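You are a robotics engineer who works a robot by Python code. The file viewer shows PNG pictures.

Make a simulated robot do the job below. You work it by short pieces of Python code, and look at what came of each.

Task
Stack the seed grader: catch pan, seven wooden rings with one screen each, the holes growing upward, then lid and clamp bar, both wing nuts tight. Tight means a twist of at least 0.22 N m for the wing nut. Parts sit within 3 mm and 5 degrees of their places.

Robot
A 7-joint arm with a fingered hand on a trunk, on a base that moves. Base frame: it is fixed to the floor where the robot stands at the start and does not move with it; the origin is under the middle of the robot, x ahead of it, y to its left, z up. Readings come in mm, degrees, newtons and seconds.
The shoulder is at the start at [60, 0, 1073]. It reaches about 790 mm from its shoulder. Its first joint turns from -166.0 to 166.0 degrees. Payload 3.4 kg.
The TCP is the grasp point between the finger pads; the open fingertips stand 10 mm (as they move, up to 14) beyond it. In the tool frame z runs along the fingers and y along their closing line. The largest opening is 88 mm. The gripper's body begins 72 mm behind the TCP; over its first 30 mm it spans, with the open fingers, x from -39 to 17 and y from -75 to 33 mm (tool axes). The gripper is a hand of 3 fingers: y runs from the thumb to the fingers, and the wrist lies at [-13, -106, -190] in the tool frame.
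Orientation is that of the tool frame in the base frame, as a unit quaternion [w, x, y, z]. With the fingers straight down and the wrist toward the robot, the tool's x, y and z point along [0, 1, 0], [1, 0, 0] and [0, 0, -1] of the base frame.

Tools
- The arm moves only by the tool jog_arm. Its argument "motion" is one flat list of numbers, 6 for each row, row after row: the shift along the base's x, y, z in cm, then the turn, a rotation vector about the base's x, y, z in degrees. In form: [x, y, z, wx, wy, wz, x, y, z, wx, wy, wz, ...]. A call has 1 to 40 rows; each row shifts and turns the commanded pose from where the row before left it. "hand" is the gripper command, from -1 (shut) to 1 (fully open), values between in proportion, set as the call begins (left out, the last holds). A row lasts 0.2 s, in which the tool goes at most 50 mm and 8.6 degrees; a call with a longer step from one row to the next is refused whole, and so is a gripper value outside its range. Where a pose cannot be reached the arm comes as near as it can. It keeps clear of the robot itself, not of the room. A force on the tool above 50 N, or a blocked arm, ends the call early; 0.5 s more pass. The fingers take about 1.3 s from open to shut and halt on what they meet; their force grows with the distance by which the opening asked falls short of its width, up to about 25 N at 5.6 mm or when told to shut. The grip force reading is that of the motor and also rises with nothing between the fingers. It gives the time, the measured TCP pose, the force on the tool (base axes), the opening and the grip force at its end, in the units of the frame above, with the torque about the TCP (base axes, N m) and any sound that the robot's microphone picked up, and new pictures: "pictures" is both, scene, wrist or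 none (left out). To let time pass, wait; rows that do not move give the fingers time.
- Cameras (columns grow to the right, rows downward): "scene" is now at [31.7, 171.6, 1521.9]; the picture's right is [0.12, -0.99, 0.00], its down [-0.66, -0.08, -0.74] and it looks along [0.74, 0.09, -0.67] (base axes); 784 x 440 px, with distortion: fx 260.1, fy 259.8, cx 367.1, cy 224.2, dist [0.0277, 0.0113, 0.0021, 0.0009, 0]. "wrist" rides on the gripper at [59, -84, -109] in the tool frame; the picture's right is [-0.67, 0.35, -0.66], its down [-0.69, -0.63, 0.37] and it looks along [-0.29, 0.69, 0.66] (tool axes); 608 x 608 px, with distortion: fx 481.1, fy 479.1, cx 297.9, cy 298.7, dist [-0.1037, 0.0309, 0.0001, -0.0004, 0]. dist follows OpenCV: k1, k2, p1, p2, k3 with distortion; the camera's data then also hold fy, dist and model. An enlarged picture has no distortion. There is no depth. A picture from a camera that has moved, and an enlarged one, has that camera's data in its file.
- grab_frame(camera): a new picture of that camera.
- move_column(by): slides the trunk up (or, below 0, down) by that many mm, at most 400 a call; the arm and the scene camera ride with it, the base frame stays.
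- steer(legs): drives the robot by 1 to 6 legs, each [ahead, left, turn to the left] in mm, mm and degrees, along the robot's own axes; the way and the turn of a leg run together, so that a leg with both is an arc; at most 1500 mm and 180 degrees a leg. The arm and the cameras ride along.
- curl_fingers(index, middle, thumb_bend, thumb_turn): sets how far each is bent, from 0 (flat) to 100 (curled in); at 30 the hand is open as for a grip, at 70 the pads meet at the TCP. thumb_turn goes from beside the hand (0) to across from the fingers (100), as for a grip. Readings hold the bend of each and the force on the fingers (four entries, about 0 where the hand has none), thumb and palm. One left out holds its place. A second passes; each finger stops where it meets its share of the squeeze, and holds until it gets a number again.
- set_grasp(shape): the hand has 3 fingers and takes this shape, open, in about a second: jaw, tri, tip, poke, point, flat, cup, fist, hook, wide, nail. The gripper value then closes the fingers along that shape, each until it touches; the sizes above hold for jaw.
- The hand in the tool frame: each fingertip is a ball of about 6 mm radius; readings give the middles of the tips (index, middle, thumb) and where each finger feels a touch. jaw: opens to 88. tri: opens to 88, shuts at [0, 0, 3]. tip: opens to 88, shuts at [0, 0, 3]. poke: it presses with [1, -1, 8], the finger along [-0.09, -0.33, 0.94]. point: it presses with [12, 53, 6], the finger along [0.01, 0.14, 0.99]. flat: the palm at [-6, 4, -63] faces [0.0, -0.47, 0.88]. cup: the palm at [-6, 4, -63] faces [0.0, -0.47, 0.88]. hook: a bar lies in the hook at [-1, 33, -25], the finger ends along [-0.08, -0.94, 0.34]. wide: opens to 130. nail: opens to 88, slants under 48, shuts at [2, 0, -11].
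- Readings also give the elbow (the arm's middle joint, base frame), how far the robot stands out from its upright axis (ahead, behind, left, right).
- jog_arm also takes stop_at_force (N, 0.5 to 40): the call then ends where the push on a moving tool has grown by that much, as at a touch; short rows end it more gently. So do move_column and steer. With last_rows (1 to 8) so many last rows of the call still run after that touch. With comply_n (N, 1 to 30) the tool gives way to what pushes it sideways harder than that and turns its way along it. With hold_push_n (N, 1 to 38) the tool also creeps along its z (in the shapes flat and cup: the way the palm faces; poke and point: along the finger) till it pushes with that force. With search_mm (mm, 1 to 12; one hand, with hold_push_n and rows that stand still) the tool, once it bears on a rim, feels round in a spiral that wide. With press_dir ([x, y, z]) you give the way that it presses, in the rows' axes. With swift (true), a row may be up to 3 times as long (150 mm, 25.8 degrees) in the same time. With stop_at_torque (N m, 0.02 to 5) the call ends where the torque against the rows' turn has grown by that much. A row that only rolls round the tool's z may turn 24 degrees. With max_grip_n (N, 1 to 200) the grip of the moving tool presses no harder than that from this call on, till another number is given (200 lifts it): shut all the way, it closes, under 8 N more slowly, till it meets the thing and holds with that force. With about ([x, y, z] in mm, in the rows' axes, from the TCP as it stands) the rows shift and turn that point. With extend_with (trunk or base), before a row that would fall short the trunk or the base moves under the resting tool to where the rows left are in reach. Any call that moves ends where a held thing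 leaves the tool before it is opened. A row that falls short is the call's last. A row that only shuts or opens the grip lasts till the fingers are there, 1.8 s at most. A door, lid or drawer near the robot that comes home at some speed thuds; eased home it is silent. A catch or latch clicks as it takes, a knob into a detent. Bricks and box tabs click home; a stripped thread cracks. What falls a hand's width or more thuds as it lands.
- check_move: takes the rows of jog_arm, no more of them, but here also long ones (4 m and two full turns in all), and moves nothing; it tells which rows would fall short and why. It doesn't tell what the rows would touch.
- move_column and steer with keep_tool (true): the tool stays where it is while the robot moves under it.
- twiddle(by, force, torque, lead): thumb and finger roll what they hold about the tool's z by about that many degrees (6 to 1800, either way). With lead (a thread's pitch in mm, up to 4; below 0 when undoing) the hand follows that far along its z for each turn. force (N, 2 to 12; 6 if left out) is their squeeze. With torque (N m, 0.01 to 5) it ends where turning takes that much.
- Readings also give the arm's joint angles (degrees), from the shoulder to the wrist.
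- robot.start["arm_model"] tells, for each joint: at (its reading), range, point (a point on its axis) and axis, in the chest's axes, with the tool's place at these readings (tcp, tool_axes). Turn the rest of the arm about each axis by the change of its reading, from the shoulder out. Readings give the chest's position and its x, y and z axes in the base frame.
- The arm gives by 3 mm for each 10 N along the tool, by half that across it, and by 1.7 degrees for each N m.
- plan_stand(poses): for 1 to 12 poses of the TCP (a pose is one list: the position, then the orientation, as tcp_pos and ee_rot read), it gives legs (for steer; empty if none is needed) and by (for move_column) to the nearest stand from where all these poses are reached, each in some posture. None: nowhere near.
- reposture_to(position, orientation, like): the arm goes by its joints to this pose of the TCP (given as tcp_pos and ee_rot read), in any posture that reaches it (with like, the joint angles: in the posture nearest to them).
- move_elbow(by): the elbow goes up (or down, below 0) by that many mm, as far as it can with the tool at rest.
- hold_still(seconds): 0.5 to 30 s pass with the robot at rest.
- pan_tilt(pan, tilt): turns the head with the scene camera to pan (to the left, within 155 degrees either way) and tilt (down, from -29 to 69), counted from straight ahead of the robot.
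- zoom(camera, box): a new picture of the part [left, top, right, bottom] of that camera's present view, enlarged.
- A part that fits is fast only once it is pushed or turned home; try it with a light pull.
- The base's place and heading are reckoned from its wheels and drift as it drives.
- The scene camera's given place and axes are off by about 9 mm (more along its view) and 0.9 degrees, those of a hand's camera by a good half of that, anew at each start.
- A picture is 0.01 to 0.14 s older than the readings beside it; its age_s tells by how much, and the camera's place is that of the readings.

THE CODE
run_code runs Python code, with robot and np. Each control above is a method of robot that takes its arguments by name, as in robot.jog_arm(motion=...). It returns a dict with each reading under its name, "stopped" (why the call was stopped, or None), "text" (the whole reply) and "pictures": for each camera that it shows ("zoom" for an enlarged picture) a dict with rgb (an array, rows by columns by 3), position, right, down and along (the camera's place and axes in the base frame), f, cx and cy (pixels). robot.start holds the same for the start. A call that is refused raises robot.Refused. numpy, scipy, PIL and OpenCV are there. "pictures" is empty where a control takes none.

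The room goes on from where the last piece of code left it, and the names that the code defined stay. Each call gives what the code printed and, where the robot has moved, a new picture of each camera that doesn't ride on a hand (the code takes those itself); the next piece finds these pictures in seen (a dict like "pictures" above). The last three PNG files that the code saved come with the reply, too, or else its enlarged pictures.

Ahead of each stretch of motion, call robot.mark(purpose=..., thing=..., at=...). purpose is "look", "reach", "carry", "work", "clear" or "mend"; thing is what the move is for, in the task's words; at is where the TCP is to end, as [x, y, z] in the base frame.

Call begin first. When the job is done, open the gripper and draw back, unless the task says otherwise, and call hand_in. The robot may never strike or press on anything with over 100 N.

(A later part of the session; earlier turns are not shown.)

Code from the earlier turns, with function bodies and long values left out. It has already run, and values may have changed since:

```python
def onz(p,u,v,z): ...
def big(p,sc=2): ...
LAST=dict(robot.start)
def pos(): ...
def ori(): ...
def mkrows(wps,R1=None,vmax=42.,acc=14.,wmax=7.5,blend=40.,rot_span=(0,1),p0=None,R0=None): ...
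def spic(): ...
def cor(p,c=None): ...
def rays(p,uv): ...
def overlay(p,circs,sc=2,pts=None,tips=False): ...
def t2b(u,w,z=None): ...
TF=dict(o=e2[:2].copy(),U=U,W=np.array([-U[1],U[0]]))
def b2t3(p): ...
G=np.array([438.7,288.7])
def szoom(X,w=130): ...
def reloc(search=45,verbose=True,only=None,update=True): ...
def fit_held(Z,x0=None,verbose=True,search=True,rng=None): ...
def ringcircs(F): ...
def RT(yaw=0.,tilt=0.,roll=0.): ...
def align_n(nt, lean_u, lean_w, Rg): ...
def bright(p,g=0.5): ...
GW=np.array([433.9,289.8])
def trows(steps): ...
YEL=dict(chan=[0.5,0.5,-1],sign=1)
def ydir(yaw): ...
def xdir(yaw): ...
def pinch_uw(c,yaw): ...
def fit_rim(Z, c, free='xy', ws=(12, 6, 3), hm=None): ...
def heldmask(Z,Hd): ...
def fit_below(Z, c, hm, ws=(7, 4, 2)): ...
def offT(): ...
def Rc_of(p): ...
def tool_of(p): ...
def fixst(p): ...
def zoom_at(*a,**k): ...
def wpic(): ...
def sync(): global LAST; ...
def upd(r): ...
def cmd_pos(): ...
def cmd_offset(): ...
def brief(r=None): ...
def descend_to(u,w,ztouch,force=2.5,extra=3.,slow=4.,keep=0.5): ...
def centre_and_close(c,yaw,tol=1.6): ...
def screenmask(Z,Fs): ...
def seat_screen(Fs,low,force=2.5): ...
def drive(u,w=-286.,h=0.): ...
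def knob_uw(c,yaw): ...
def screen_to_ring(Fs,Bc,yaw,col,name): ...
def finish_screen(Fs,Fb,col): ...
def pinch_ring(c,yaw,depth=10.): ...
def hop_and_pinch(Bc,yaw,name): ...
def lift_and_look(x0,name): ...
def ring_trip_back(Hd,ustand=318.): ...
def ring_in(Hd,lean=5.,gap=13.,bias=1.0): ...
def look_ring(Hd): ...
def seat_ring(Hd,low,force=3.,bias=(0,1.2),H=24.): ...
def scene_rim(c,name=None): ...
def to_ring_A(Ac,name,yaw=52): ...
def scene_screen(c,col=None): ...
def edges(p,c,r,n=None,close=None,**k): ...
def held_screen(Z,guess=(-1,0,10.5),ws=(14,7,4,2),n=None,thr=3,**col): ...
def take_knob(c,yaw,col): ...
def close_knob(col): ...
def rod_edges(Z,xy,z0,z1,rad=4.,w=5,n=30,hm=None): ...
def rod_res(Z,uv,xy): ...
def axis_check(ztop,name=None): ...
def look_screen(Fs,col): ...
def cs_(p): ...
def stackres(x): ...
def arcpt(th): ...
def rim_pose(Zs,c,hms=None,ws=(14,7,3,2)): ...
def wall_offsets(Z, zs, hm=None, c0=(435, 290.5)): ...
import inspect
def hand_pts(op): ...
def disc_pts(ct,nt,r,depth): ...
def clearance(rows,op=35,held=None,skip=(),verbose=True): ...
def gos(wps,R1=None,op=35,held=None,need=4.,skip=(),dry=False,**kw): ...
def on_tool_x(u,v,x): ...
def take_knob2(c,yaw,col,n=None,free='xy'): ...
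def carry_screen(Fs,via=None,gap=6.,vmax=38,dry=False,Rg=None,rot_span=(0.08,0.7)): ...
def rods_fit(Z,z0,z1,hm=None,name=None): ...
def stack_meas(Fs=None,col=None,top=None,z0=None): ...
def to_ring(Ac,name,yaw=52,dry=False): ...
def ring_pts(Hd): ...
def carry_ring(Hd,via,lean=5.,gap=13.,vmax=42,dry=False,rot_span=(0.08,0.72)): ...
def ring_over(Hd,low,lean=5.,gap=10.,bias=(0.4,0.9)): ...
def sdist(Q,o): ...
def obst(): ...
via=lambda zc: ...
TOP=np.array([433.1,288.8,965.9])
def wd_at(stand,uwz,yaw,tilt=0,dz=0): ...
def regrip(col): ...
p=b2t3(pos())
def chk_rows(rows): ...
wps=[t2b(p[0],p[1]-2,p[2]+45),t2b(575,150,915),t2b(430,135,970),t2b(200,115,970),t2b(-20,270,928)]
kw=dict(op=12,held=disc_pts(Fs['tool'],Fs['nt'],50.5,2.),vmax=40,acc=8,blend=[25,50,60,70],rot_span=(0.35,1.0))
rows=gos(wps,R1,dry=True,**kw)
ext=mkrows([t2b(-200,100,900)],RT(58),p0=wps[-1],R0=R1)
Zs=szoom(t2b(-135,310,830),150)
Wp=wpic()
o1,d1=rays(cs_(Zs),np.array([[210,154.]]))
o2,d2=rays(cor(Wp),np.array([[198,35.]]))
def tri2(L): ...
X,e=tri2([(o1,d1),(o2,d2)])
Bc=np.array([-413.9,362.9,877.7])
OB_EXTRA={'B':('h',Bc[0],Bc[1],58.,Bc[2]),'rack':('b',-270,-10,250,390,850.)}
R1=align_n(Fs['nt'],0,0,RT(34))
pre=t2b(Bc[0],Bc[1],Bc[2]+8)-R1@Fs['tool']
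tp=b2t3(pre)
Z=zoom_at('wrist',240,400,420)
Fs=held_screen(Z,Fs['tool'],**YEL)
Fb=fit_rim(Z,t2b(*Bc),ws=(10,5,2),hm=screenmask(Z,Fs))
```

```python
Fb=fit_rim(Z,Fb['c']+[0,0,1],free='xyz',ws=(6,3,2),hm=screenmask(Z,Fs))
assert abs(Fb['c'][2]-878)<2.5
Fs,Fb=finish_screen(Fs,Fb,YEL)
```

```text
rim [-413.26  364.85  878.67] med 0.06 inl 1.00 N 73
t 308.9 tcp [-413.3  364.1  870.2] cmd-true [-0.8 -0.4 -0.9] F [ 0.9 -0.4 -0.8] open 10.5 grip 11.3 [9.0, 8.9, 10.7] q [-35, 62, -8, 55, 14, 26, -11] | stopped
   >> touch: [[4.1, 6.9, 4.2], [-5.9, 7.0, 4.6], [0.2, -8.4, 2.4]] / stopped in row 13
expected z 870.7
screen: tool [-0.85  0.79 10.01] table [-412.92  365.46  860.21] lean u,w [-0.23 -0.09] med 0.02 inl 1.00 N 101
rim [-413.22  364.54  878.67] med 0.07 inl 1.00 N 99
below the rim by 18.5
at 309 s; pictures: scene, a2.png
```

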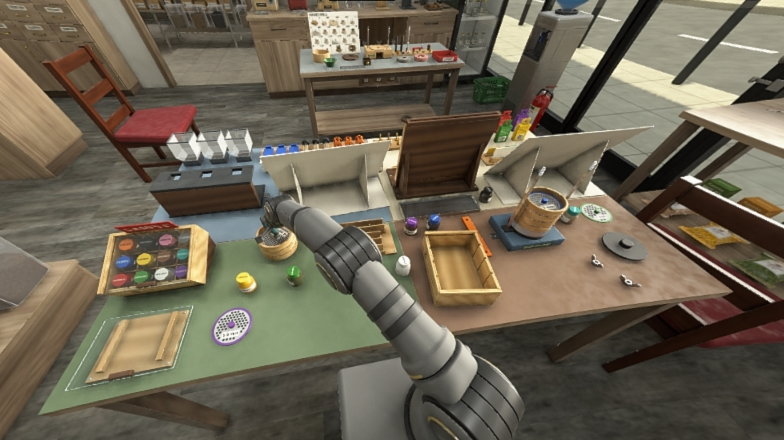

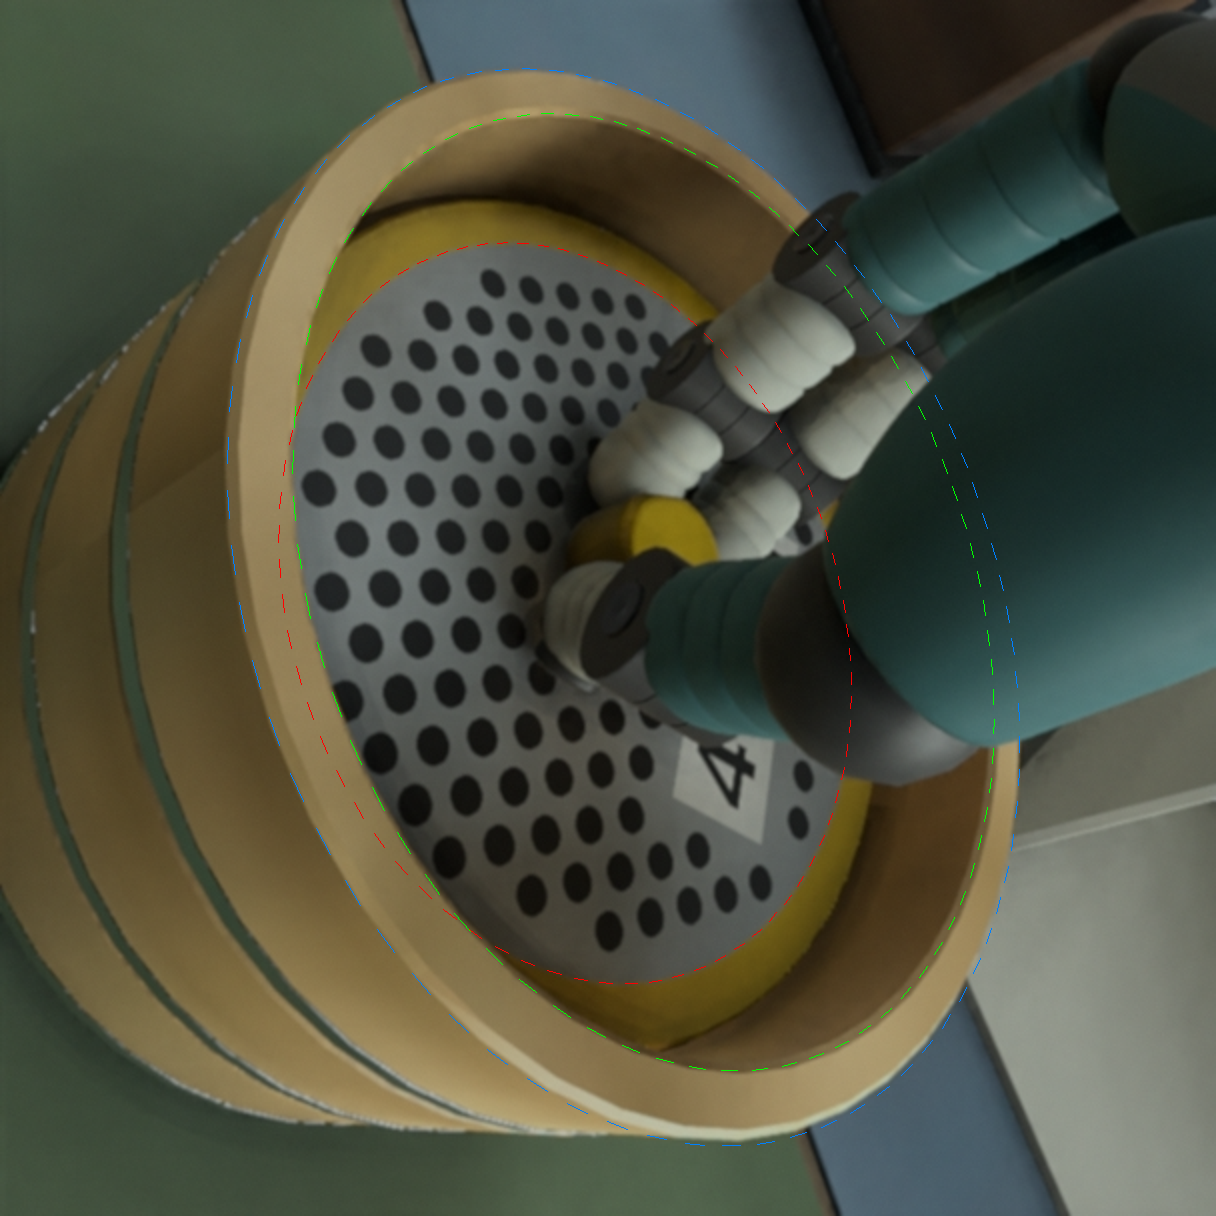

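```python
Bc=np.array([-413.3,364.6,877.9])
hop_and_pinch(Bc,34,'wooden ring 5 with the 4 mm screen')
Hd=lift_and_look([0,12,1,9,0,0],'wooden ring 5 with the 4 mm screen')
```

```text
t 312.3 tcp [-383.7  318.3  872.4] cmd-true [-0.   0.2 -0.4] F [-0.2 -1.6 -0.4] open 27.8 grip 0.0 [0.0, 0.0, 0.1] q [-29, 46, 2, 86, 16, 4, -19] 
ring in tool [-1.13 55.17  1.1 ]
t 314.4 tcp [-382.9  319.4  871.6] cmd-true [-0.8 -0.9  0.3] F [-0.2  0.2  0.1] open 0.9 grip 25.3 [15.1, 9.9, 24.0] q [-29, 46, 2, 86, 16, 4, -19] 
   >> mean force: [-0.05, -0.2, -0.08] / touch: [[6.6, 2.1, 1.5], [-7.8, 3.1, 2.7], [0.9, -3.6, 2.7]]
t 316.2 tcp [-381.9  320.   906. ] cmd-true [-1.  -0.6 -0.5] F [-0.4 -0.3 -0.9] open 0.4 grip 24.6 [16.5, 9.5, 24.7] q [-30, 42, 0, 86, 16, 8, -18] 
   >> touch: [[5.8, 2.9, 2.0], [-10.1, 2.7, 3.4], [0.5, -2.8, 3.2]]
held: yaw 2.2 tilt 11.5 roll 1.2 depth 9.1 slack 0.8 -0.0 | table c [-410.34  368.51  907.7 ] lean u,w [-1.44  4.59] med 0.09 N 159
at 316 s; pictures: scene, a1.png
```

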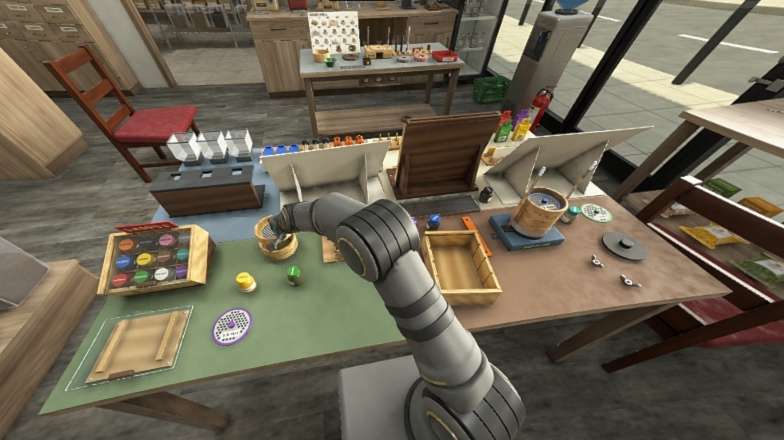

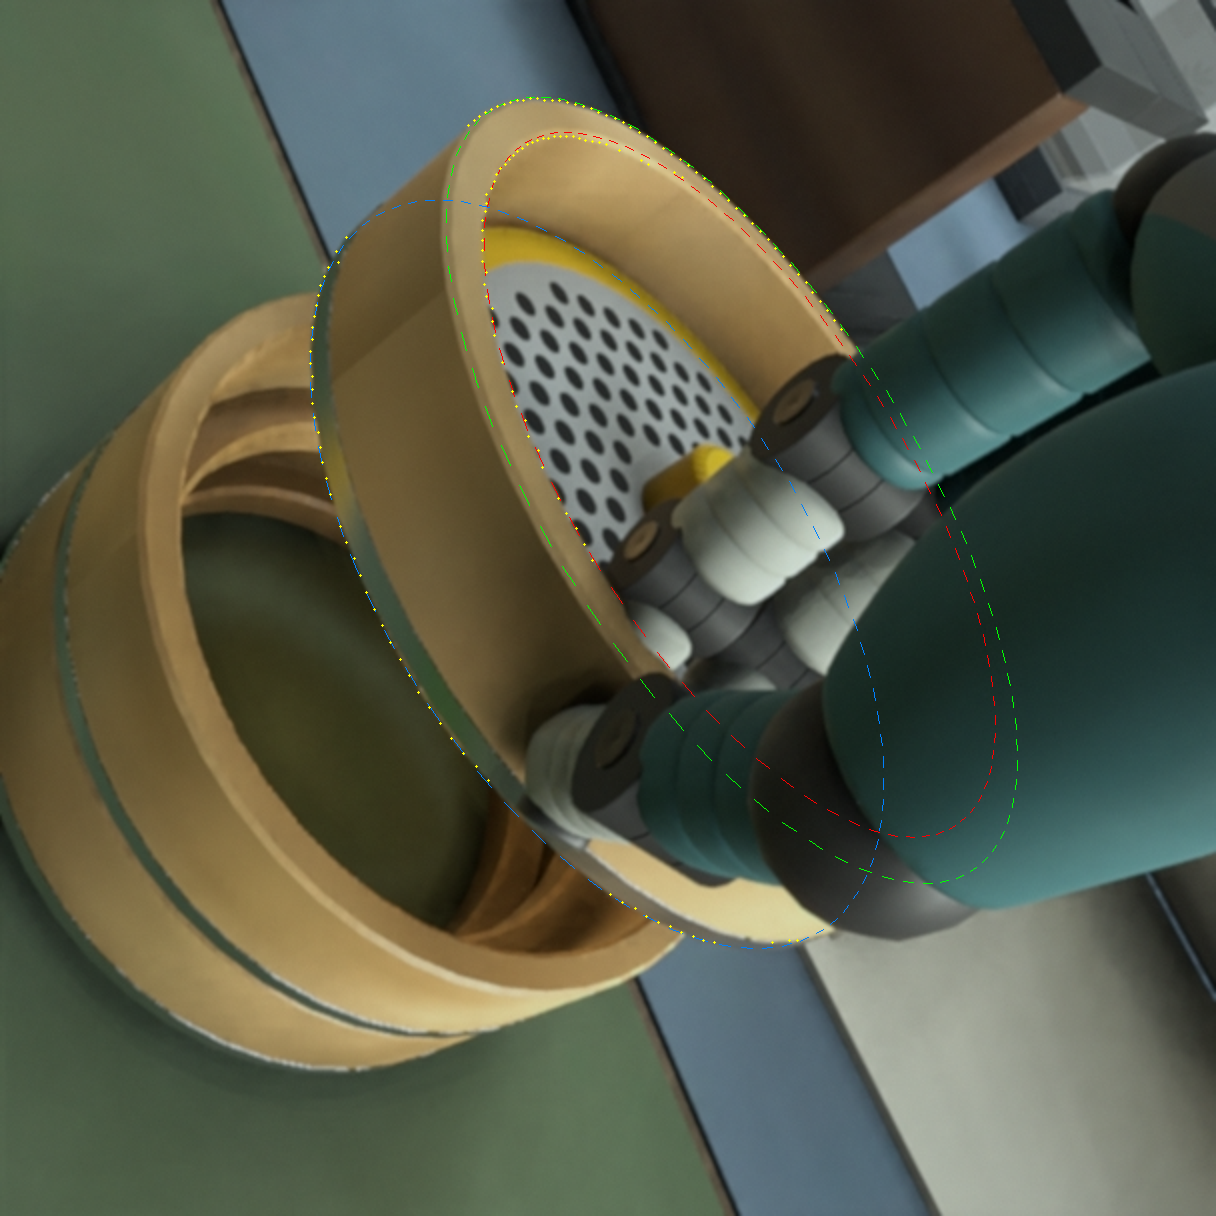

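```python
YG=-40
def ringR(Hd,lean,yaw):
    y=ydir(yaw); return align_n(Hd['nt'],lean*y[0],lean*y[1],RT(yaw,-6))
def sweep_to_front(Hd,dry=False):
    R1=ringR(Hd,4.,YG); zc=TOP[2]+29+26; fr=t2b(GW[0],208,zc)-R1@Hd['ct']; tp=b2t3(fr); p=b2t3(pos())
    wps=[t2b(p[0]+25,p[1]-12,p[2]+35),t2b(-230,262,tp[2]-35),t2b(-40,228,tp[2]-5),t2b(230,172,tp[2]),fr]
    return gos(wps,R1,op=4,held=ring_pts(Hd),need=12,vmax=40,acc=7,blend=[20,60,80,70],rot_span=(0.03,0.93),dry=dry)
OB_EXTRA['B']=('h',Bc[0],Bc[1],58.,853.8)
sweep_to_front(Hd,dry=True)
```

```text
clearance (26 rows): rodL 16.4 (row 21, pt 73), B 20.1 (row 0, pt 140), stack 22.3 (row 21, pt 142)
every row is in reach
wrist distance 299.0 466.0
at 316 s; pictures: scene
```

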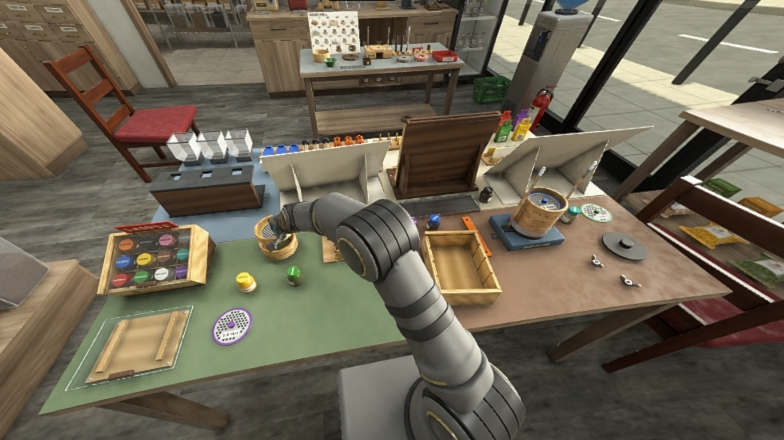

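```python
def sweep_to_front(Hd,dry=False):
    R1=ringR(Hd,4.,YG); zc=TOP[2]+29+26; fr=t2b(GW[0],200,zc)-R1@Hd['ct']; tp=b2t3(fr); p=b2t3(pos())
    wps=[t2b(p[0]+20,p[1]-10,p[2]+40),t2b(-230,258,tp[2]-35),t2b(-40,215,tp[2]-5),t2b(240,152,tp[2]),fr]
    return gos(wps,R1,op=4,held=ring_pts(Hd),need=12,vmax=40,acc=7,blend=[20,60,80,70],rot_span=(0.03,0.93),dry=dry)
sweep_to_front(Hd); brief()
Z=zoom_at('wrist',310,320,400); Hd=fit_held(Z,Hd['x'],rng=(9,6,4)); overlay(bright(Z,.7),ringcircs(Hd),pts=Hd['pts']).save('a1.png')
```

```text
clearance (27 rows): B 20.1 (row 0, pt 140), stack 22.3 (row 23, pt 142)
t 323.0 tcp [ 395.1  159.6 1018.6] cmd-true [ 0.5 -0.6 -0.3] F [-0.6 -0.4 -2. ] open 0.1 grip 24.9 [15.3, 6.5, 20.8] q [-86, -36, -131, 87, -29, 25, -1] 
   >> touch: [[5.6, 3.1, 3.1], [-7.6, -2.0, 0.0], [4.3, -3.3, 3.1]]
held: yaw -2.5 tilt 15.8 roll -5.1 depth 12.2 slack 0.1 0.0 | table c [ 429.05  204.33 1019.76] lean u,w [ 0.59 10.04] med 0.26 N 67
at 323 s; pictures: scene, a1.png
```

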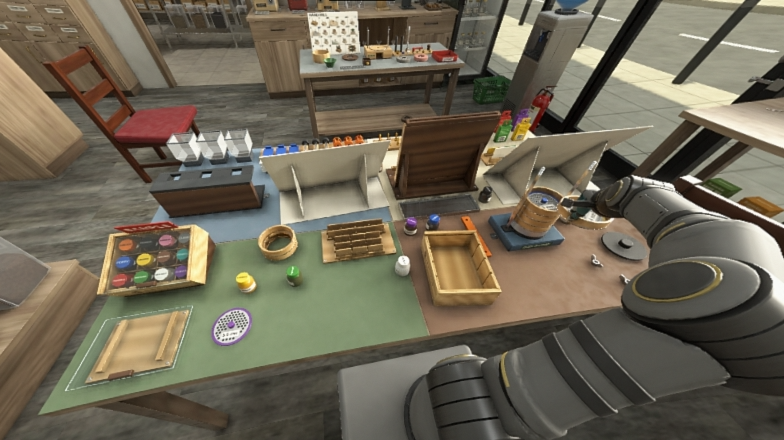

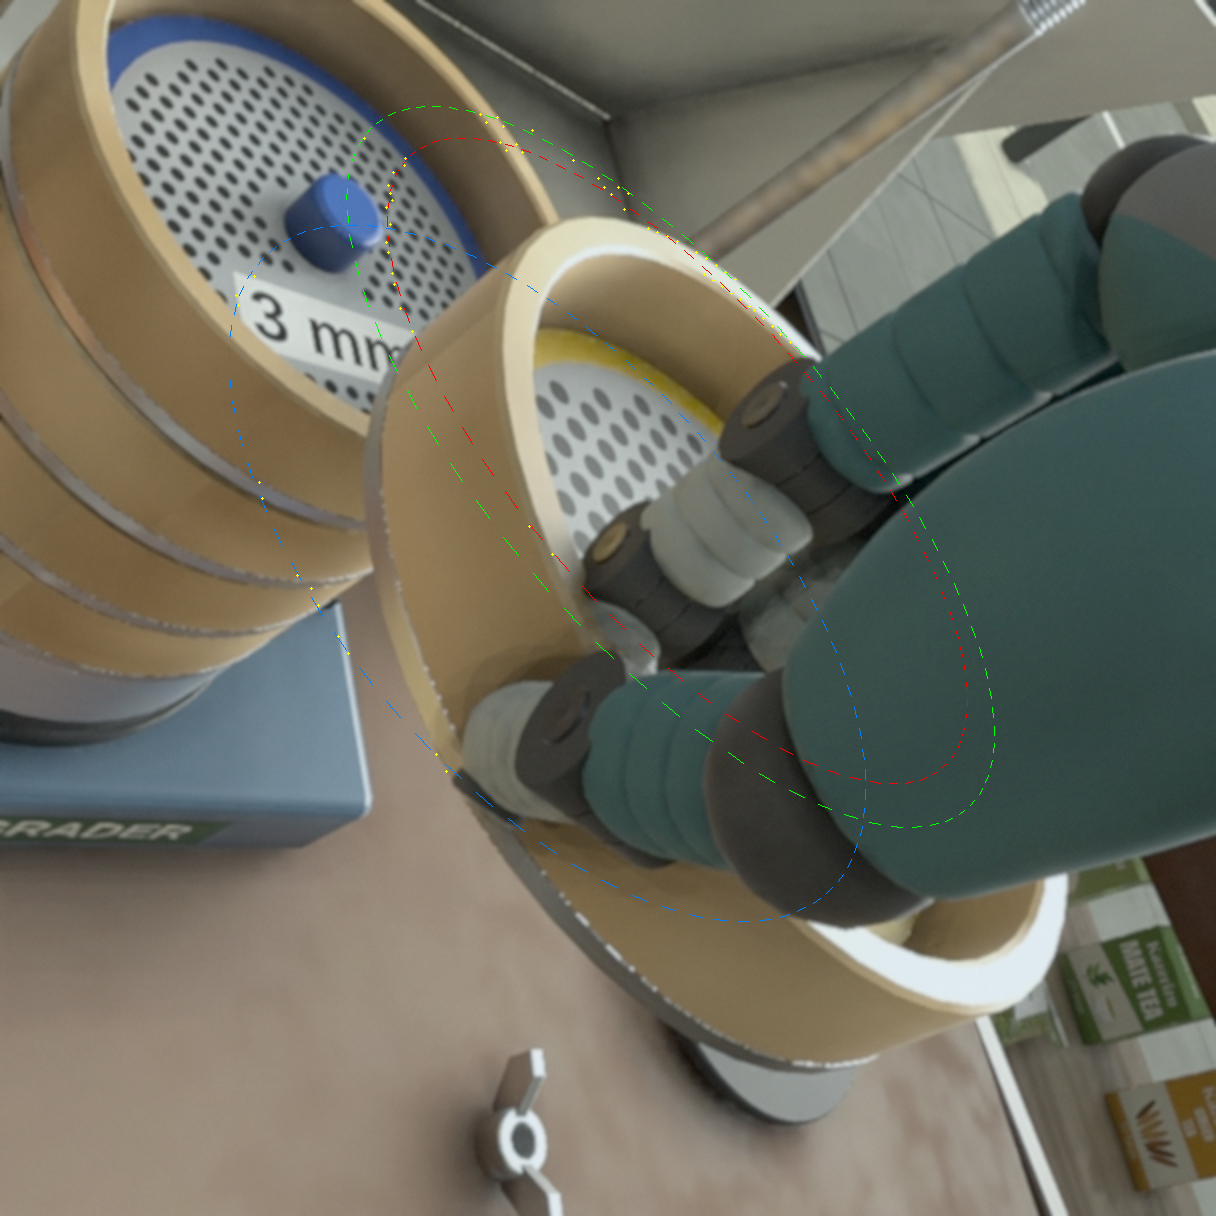

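```python
print(LAST['text'])
Z=zoom_at('wrist',350,380,440)
H2=fit_held(Z,[25,14,0,9,0,0],rng=(12,8,9)) if False else None
pc=cor(Z)
pts={52.0:[(540,300),(575,262),(620,254),(700,292),(560,540)],58.0:[(560,222),(620,219),(720,262),(800,340)]}
Zs=szoom(pos()+[0,0,0],130); big(Zs,2).save('a2.png'); big(bright(Z,.8),2).save('a1.png')
r=scene_rim(TOP)
```

```text
time_s: 323.0
tcp_pos: [1324.8, -421.4, 1018.7]
ee_rot: [0.006, -0.031, 0.997, 0.066]
contact_force: [-0.1, -0.7, -2.0]
torque: [-0.01, 0.01, 0.0]
grip_width: 0.1
grasp_force: 24.9
shape: wide
bend: [70.0, 72.0, 70.0, 98.0]
finger forces: [15.3, 6.5, 0.0, 0.0, 20.8, 0.0]
fingertips: [[4.9, 5.3, 3.3], [-9.0, 0.4, 0.6], [7.3, -6.2, 2.0]]
touch: [[5.6, 3.1, 3.1], [-7.6, -2.0, 0.0], [4.3, -3.3, 3.1]]
joint angles: [-85.8, -36.3, -131.3, 87.0, -28.7, 25.2, -0.7]
elbow: [1342.3, -852.2, 1269.9]
joints allow a turn about the tool's z of: [110.0, -70.0]
trunk travel left (down, up): [-550.0, 40.0]
robot x, y, heading: [1266.4, -1027.3, 133.6]
stands out: [424.0, 276.0, 267.0, 495.0]
chest position: [1267.0, -1025.1, 1076.0]
chest axes: [[-0.6938, 0.7202, 0.0005], [-0.7202, -0.6938, 0.0003], [0.0006, -0.0002, 1.0]]
head pan, tilt: [-9.9, 47.9]
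rim [436.33 283.29 965.9 ] med 0.28 inl 0.77 N 93
   -> [431.63 284.09 965.9 ]
at 323 s; pictures: a2.png, a1.png
```

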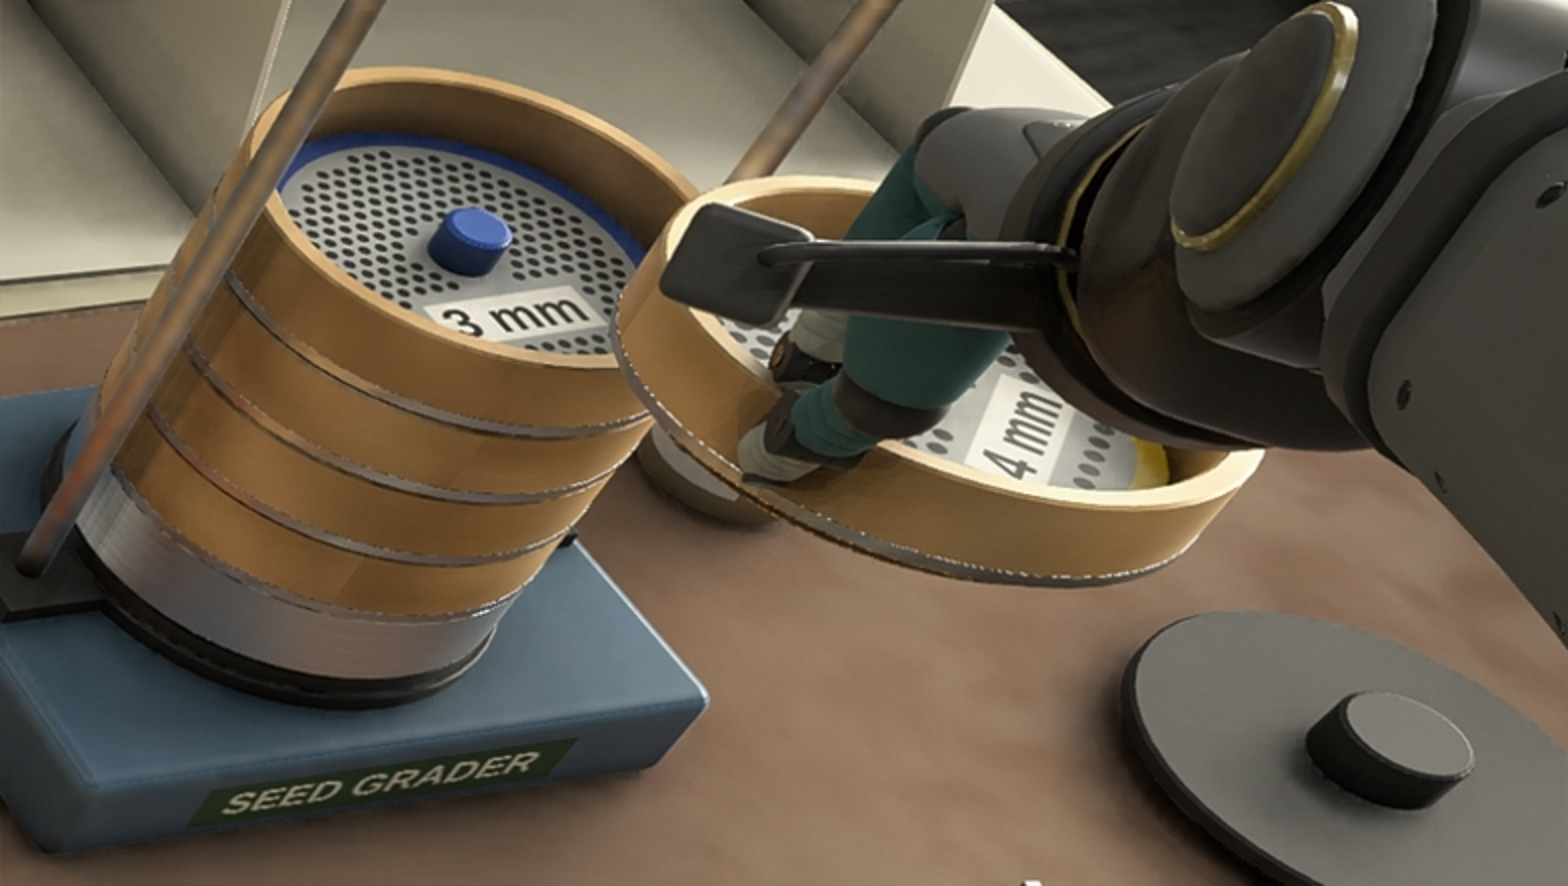

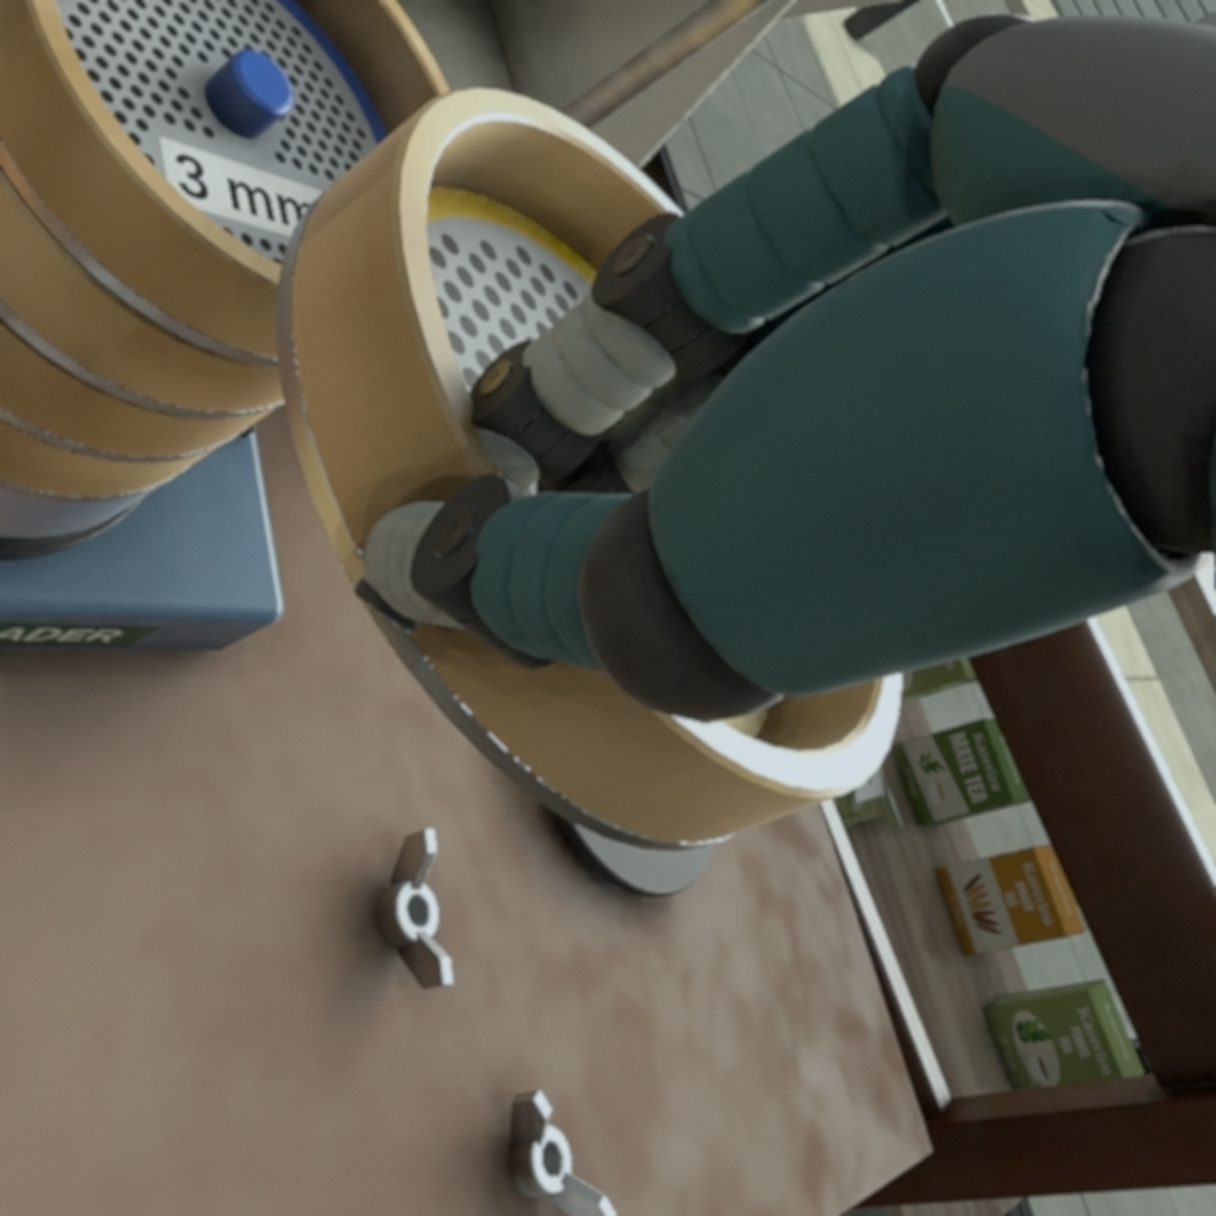

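```python
src=inspect.getsource(fit_held).replace("np.array([a,x[1]+b,c_,d,0,0])","np.array([x[0]+a,x[1]+b,x[2]+c_,d,0,0])").replace("def fit_held(","def fit_held2(")
exec(src)
Z=zoom_at('wrist',350,380,440)
H2=fit_held2(Z,[26,14,0,9,0,0],rng=(10.5,8,9)); overlay(bright(Z,.8),ringcircs(H2),pts=H2['pts']).save('a1.png')
overlay(cs_(Zs),ringcircs(H2)+[(t2b(*TOP),57.8)]).save('a2.png'); print(H2['ct'],H2['nt'])
```

```text
held: yaw 22.0 tilt 11.2 roll -1.2 depth 9.6 slack -1.9 0.2 | table c [ 442.57  184.77 1022.46] lean u,w [1.17 4.41] med 0.12 N 160
[-20.42  49.71   2.93] [ 0.02  0.2  -0.98]
at 323 s; pictures: a1.png, a2.png
```

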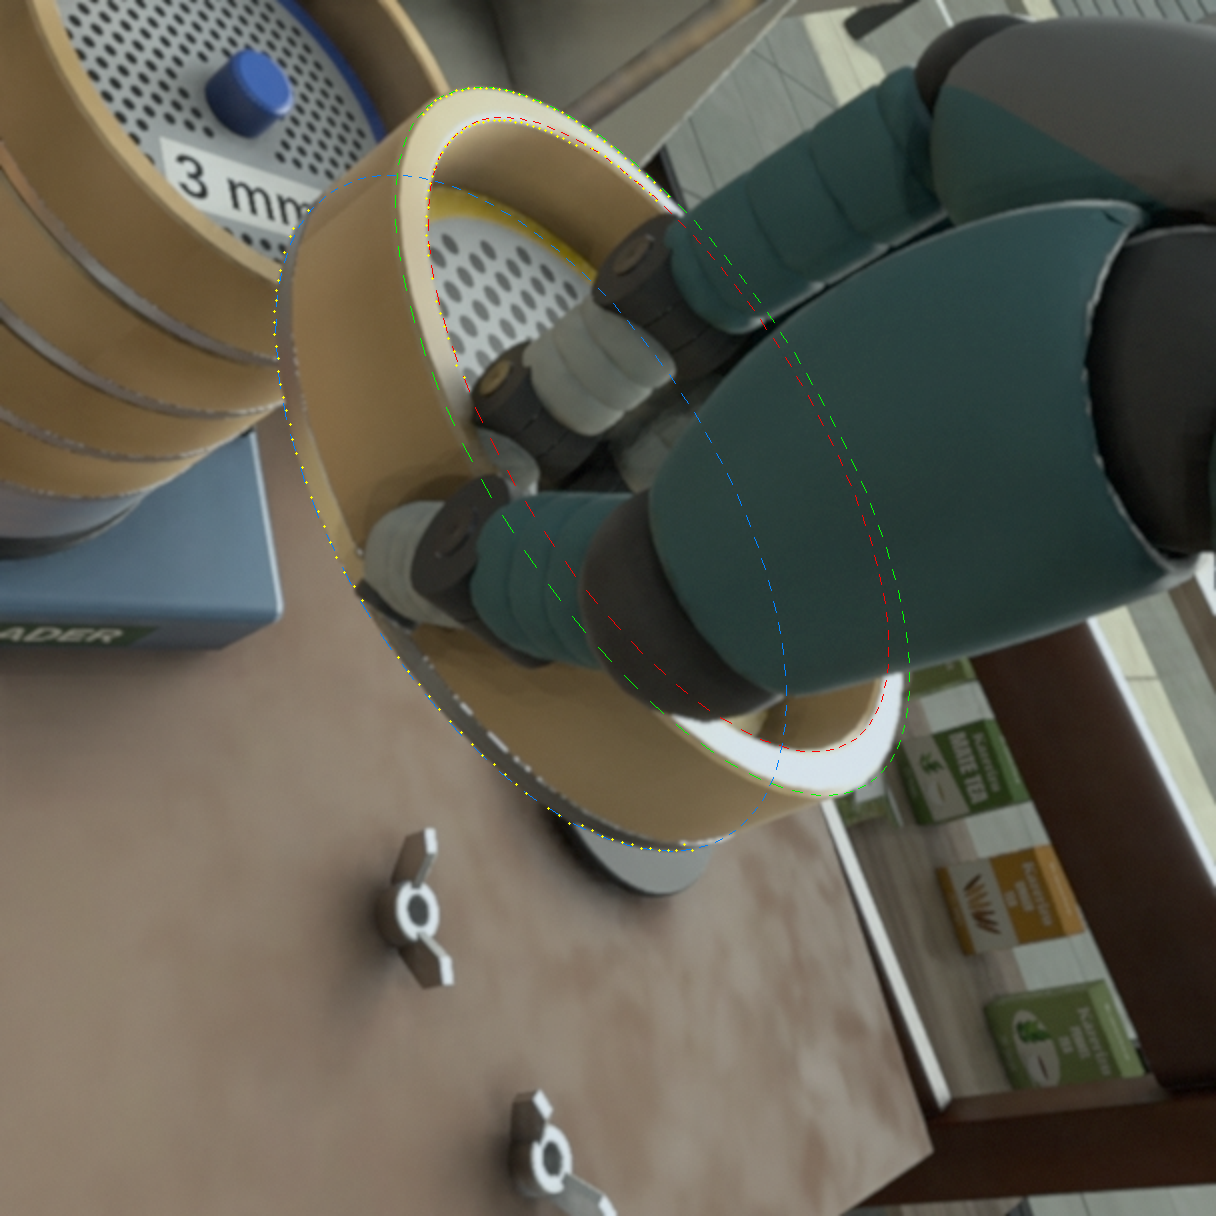

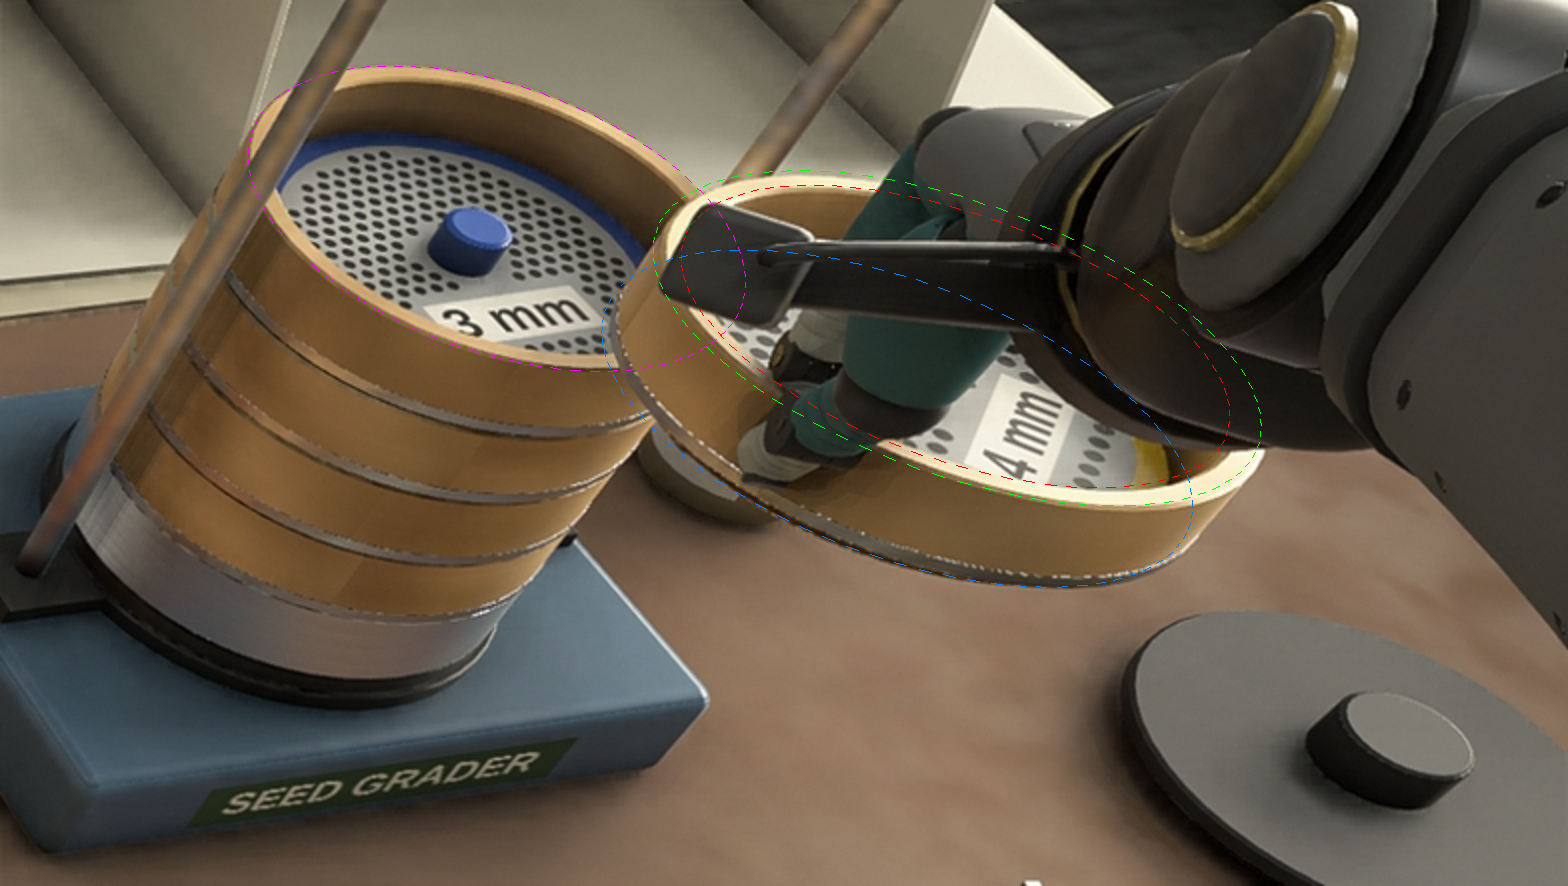

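```python
Hd=H2
def ring_dir(Hd,R=None):
    v=(ori() if R is None else R)@Hd['ct']; v=np.array([v[:2]@TF['U'],v[:2]@TF['W']]); return v/np.linalg.norm(v)
def ringR(Hd,lean,yaw):
    Rg=RT(yaw,-6); y=ring_dir(Hd,Rg); return align_n(Hd['nt'],lean*y[0],lean*y[1],Rg)
def ring_in(Hd,yaw,lean=5.,gap=13.,dry=False):
    R1=ringR(Hd,lean,yaw); off=R1@Hd['ct']; y=ring_dir(Hd,R1); zt=TOP[2]+29+gap; c=TOP[:2]+1.2*y+0.4*(GW-TOP[:2])
    wps=[t2b(GW[0],222,zt+13)-off,t2b(c[0],c[1]-4,zt+9)-off,t2b(*c,zt)-off]
    return gos(wps,R1,op=4,held=ring_pts(Hd),need=6,vmax=20,acc=6,blend=[20,10],rot_span=(0.0,0.42),dry=dry)
ring_in(Hd,-25,dry=True)
ring_in(Hd,-25); brief()
def look_ring(Hd):
    Z=zoom_at('wrist',320,370,440); H=fit_held2(Z,Hd['x'],rng=(9,4,6)); Fb=fit_below(Z,t2b(*TOP),heldmask(Z,H))
    overlay(bright(Z,.7),ringcircs(H)+[Fb,(Fb['c'],57.8)],pts=Fb['pts']).save('a1.png'); return H,Fb
Hd,Fb=look_ring(Hd)
Zs=szoom(t2b(*G,985),110); overlay(cs_(Zs),ringcircs(Hd)+[(t2b(*TOP),57.8)]).save('a2.png')
```

```text
clearance (8 rows): stack 8.7 (row 7, pt 140), rodL 11.0 (row 6, pt 81), rodR 11.8 (row 6, pt 64)
every row is in reach
wrist distance 465.0 531.0
clearance (8 rows): stack 8.7 (row 7, pt 140), rodL 11.0 (row 6, pt 81), rodR 11.8 (row 6, pt 64)
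t 324.2 tcp [ 393.6  172.8 1021.1] cmd-true [ 1.   0.7 -1.7] F [ 0.1 -0.2 -0.6] open 0.0 grip 25.3 [0.0, 0.1, 0.0] q [-85, -41, -126, 83, -29, 28, -7] | stopped
   >> heard: thud, thud / stopped in row 4: the held thing left the tool; the commanded pose is now the measured one
held: yaw 14.0 tilt 16.0 roll -8.1 depth 9.2 slack -2.1 0.1 | table c [ 433.66  208.54 1019.8 ] lean u,w [-0.54 12.79] med 0.26 N 68
below [433.5 286.6 965.9] med 0.06 inl 0.93 N 30
at 324 s; pictures: scene, a1.png, a2.png
```

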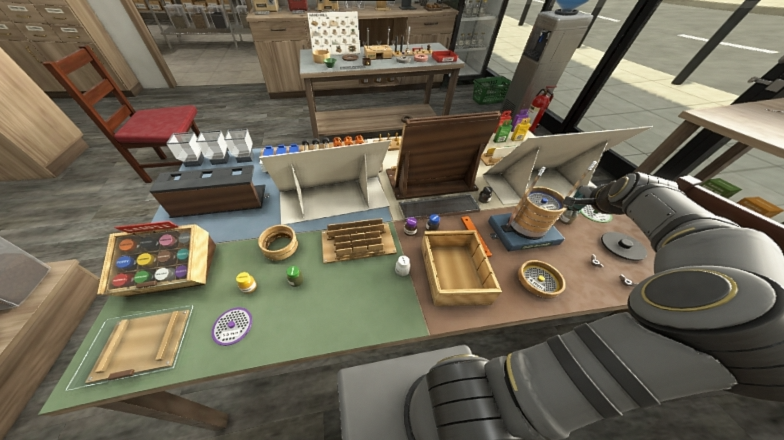

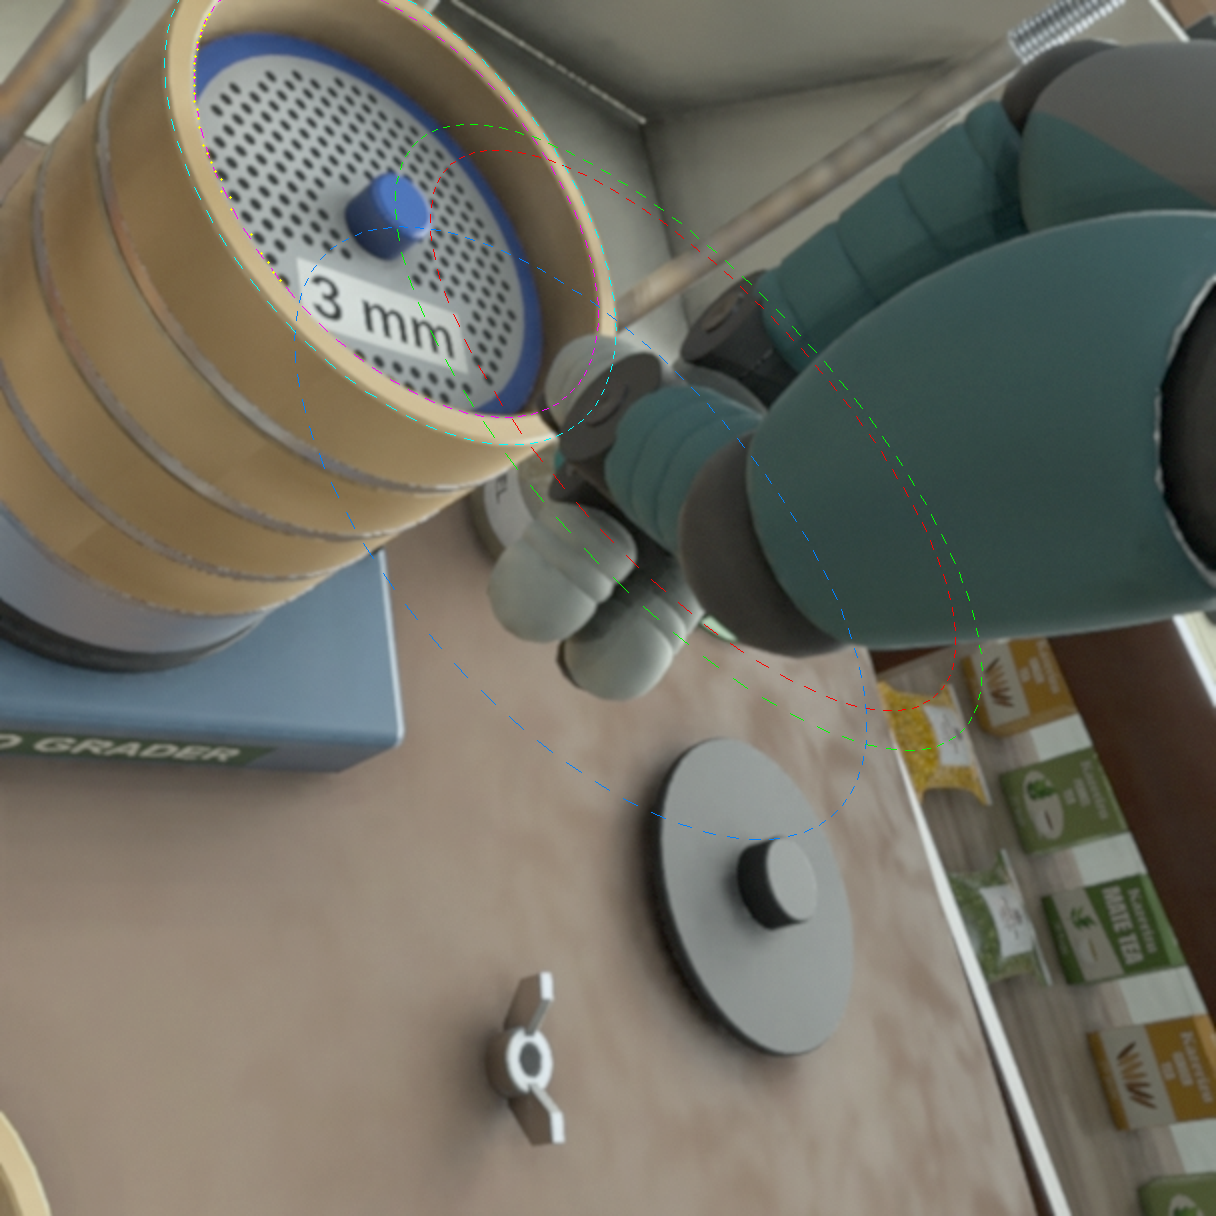

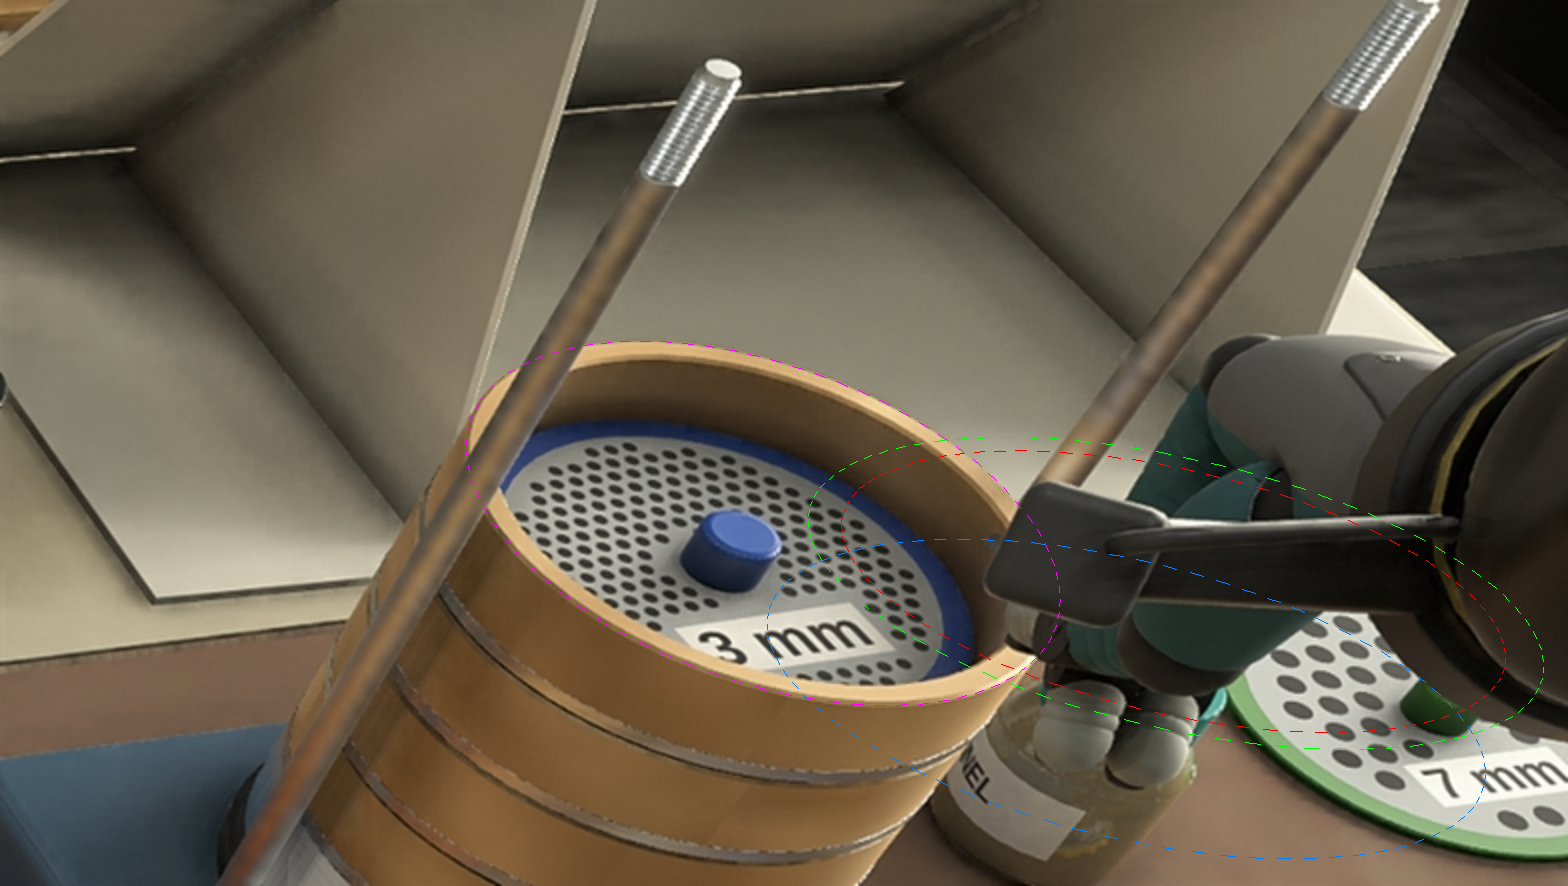

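```python
print(LAST['bend'],LAST['fingertips'])
S=spic(); X=onz(cor(S),542,277,820); print(b2t3(X))
Zs=szoom(X,110); big(Zs,2).save('a1.png')
Z2=szoom(t2b(480,200,820),260); big(Z2,2).save('a2.png')
r=scene_rim(TOP); reloc(update=False)
```

```text
[75.0, 75.0, 86.0, 97.0] [[4.3, -6.1, -2.1], [-8.0, -4.3, -2.1], [11.9, 15.8, -8.9]]
[380.28 104.73 820.  ]
rim [437.77 288.26 965.9 ] med 0.12 inl 0.93 N 127
   -> [433.07 289.06 965.9 ]
reloc: turn 0.00, shift at grader [-0.26  0.2 ] inliers 11/11 oregano(-0.3,0.0) turmeric(-0.1,0.2) salt(0.1,0.2) k1(0.6,-0.3) s7(-0.2,0.7) s5(0.2,0.1) pepper(-0.3,0.2) boxc(-0.1,0.0) basec(0.6,-1.0) sheetc(-0.1,-0.3) nut2(-0.4,0.2)
robot in table frame [ -63.79 -241.09] heading 0.2
at 324 s; pictures: a1.png, a2.png
```

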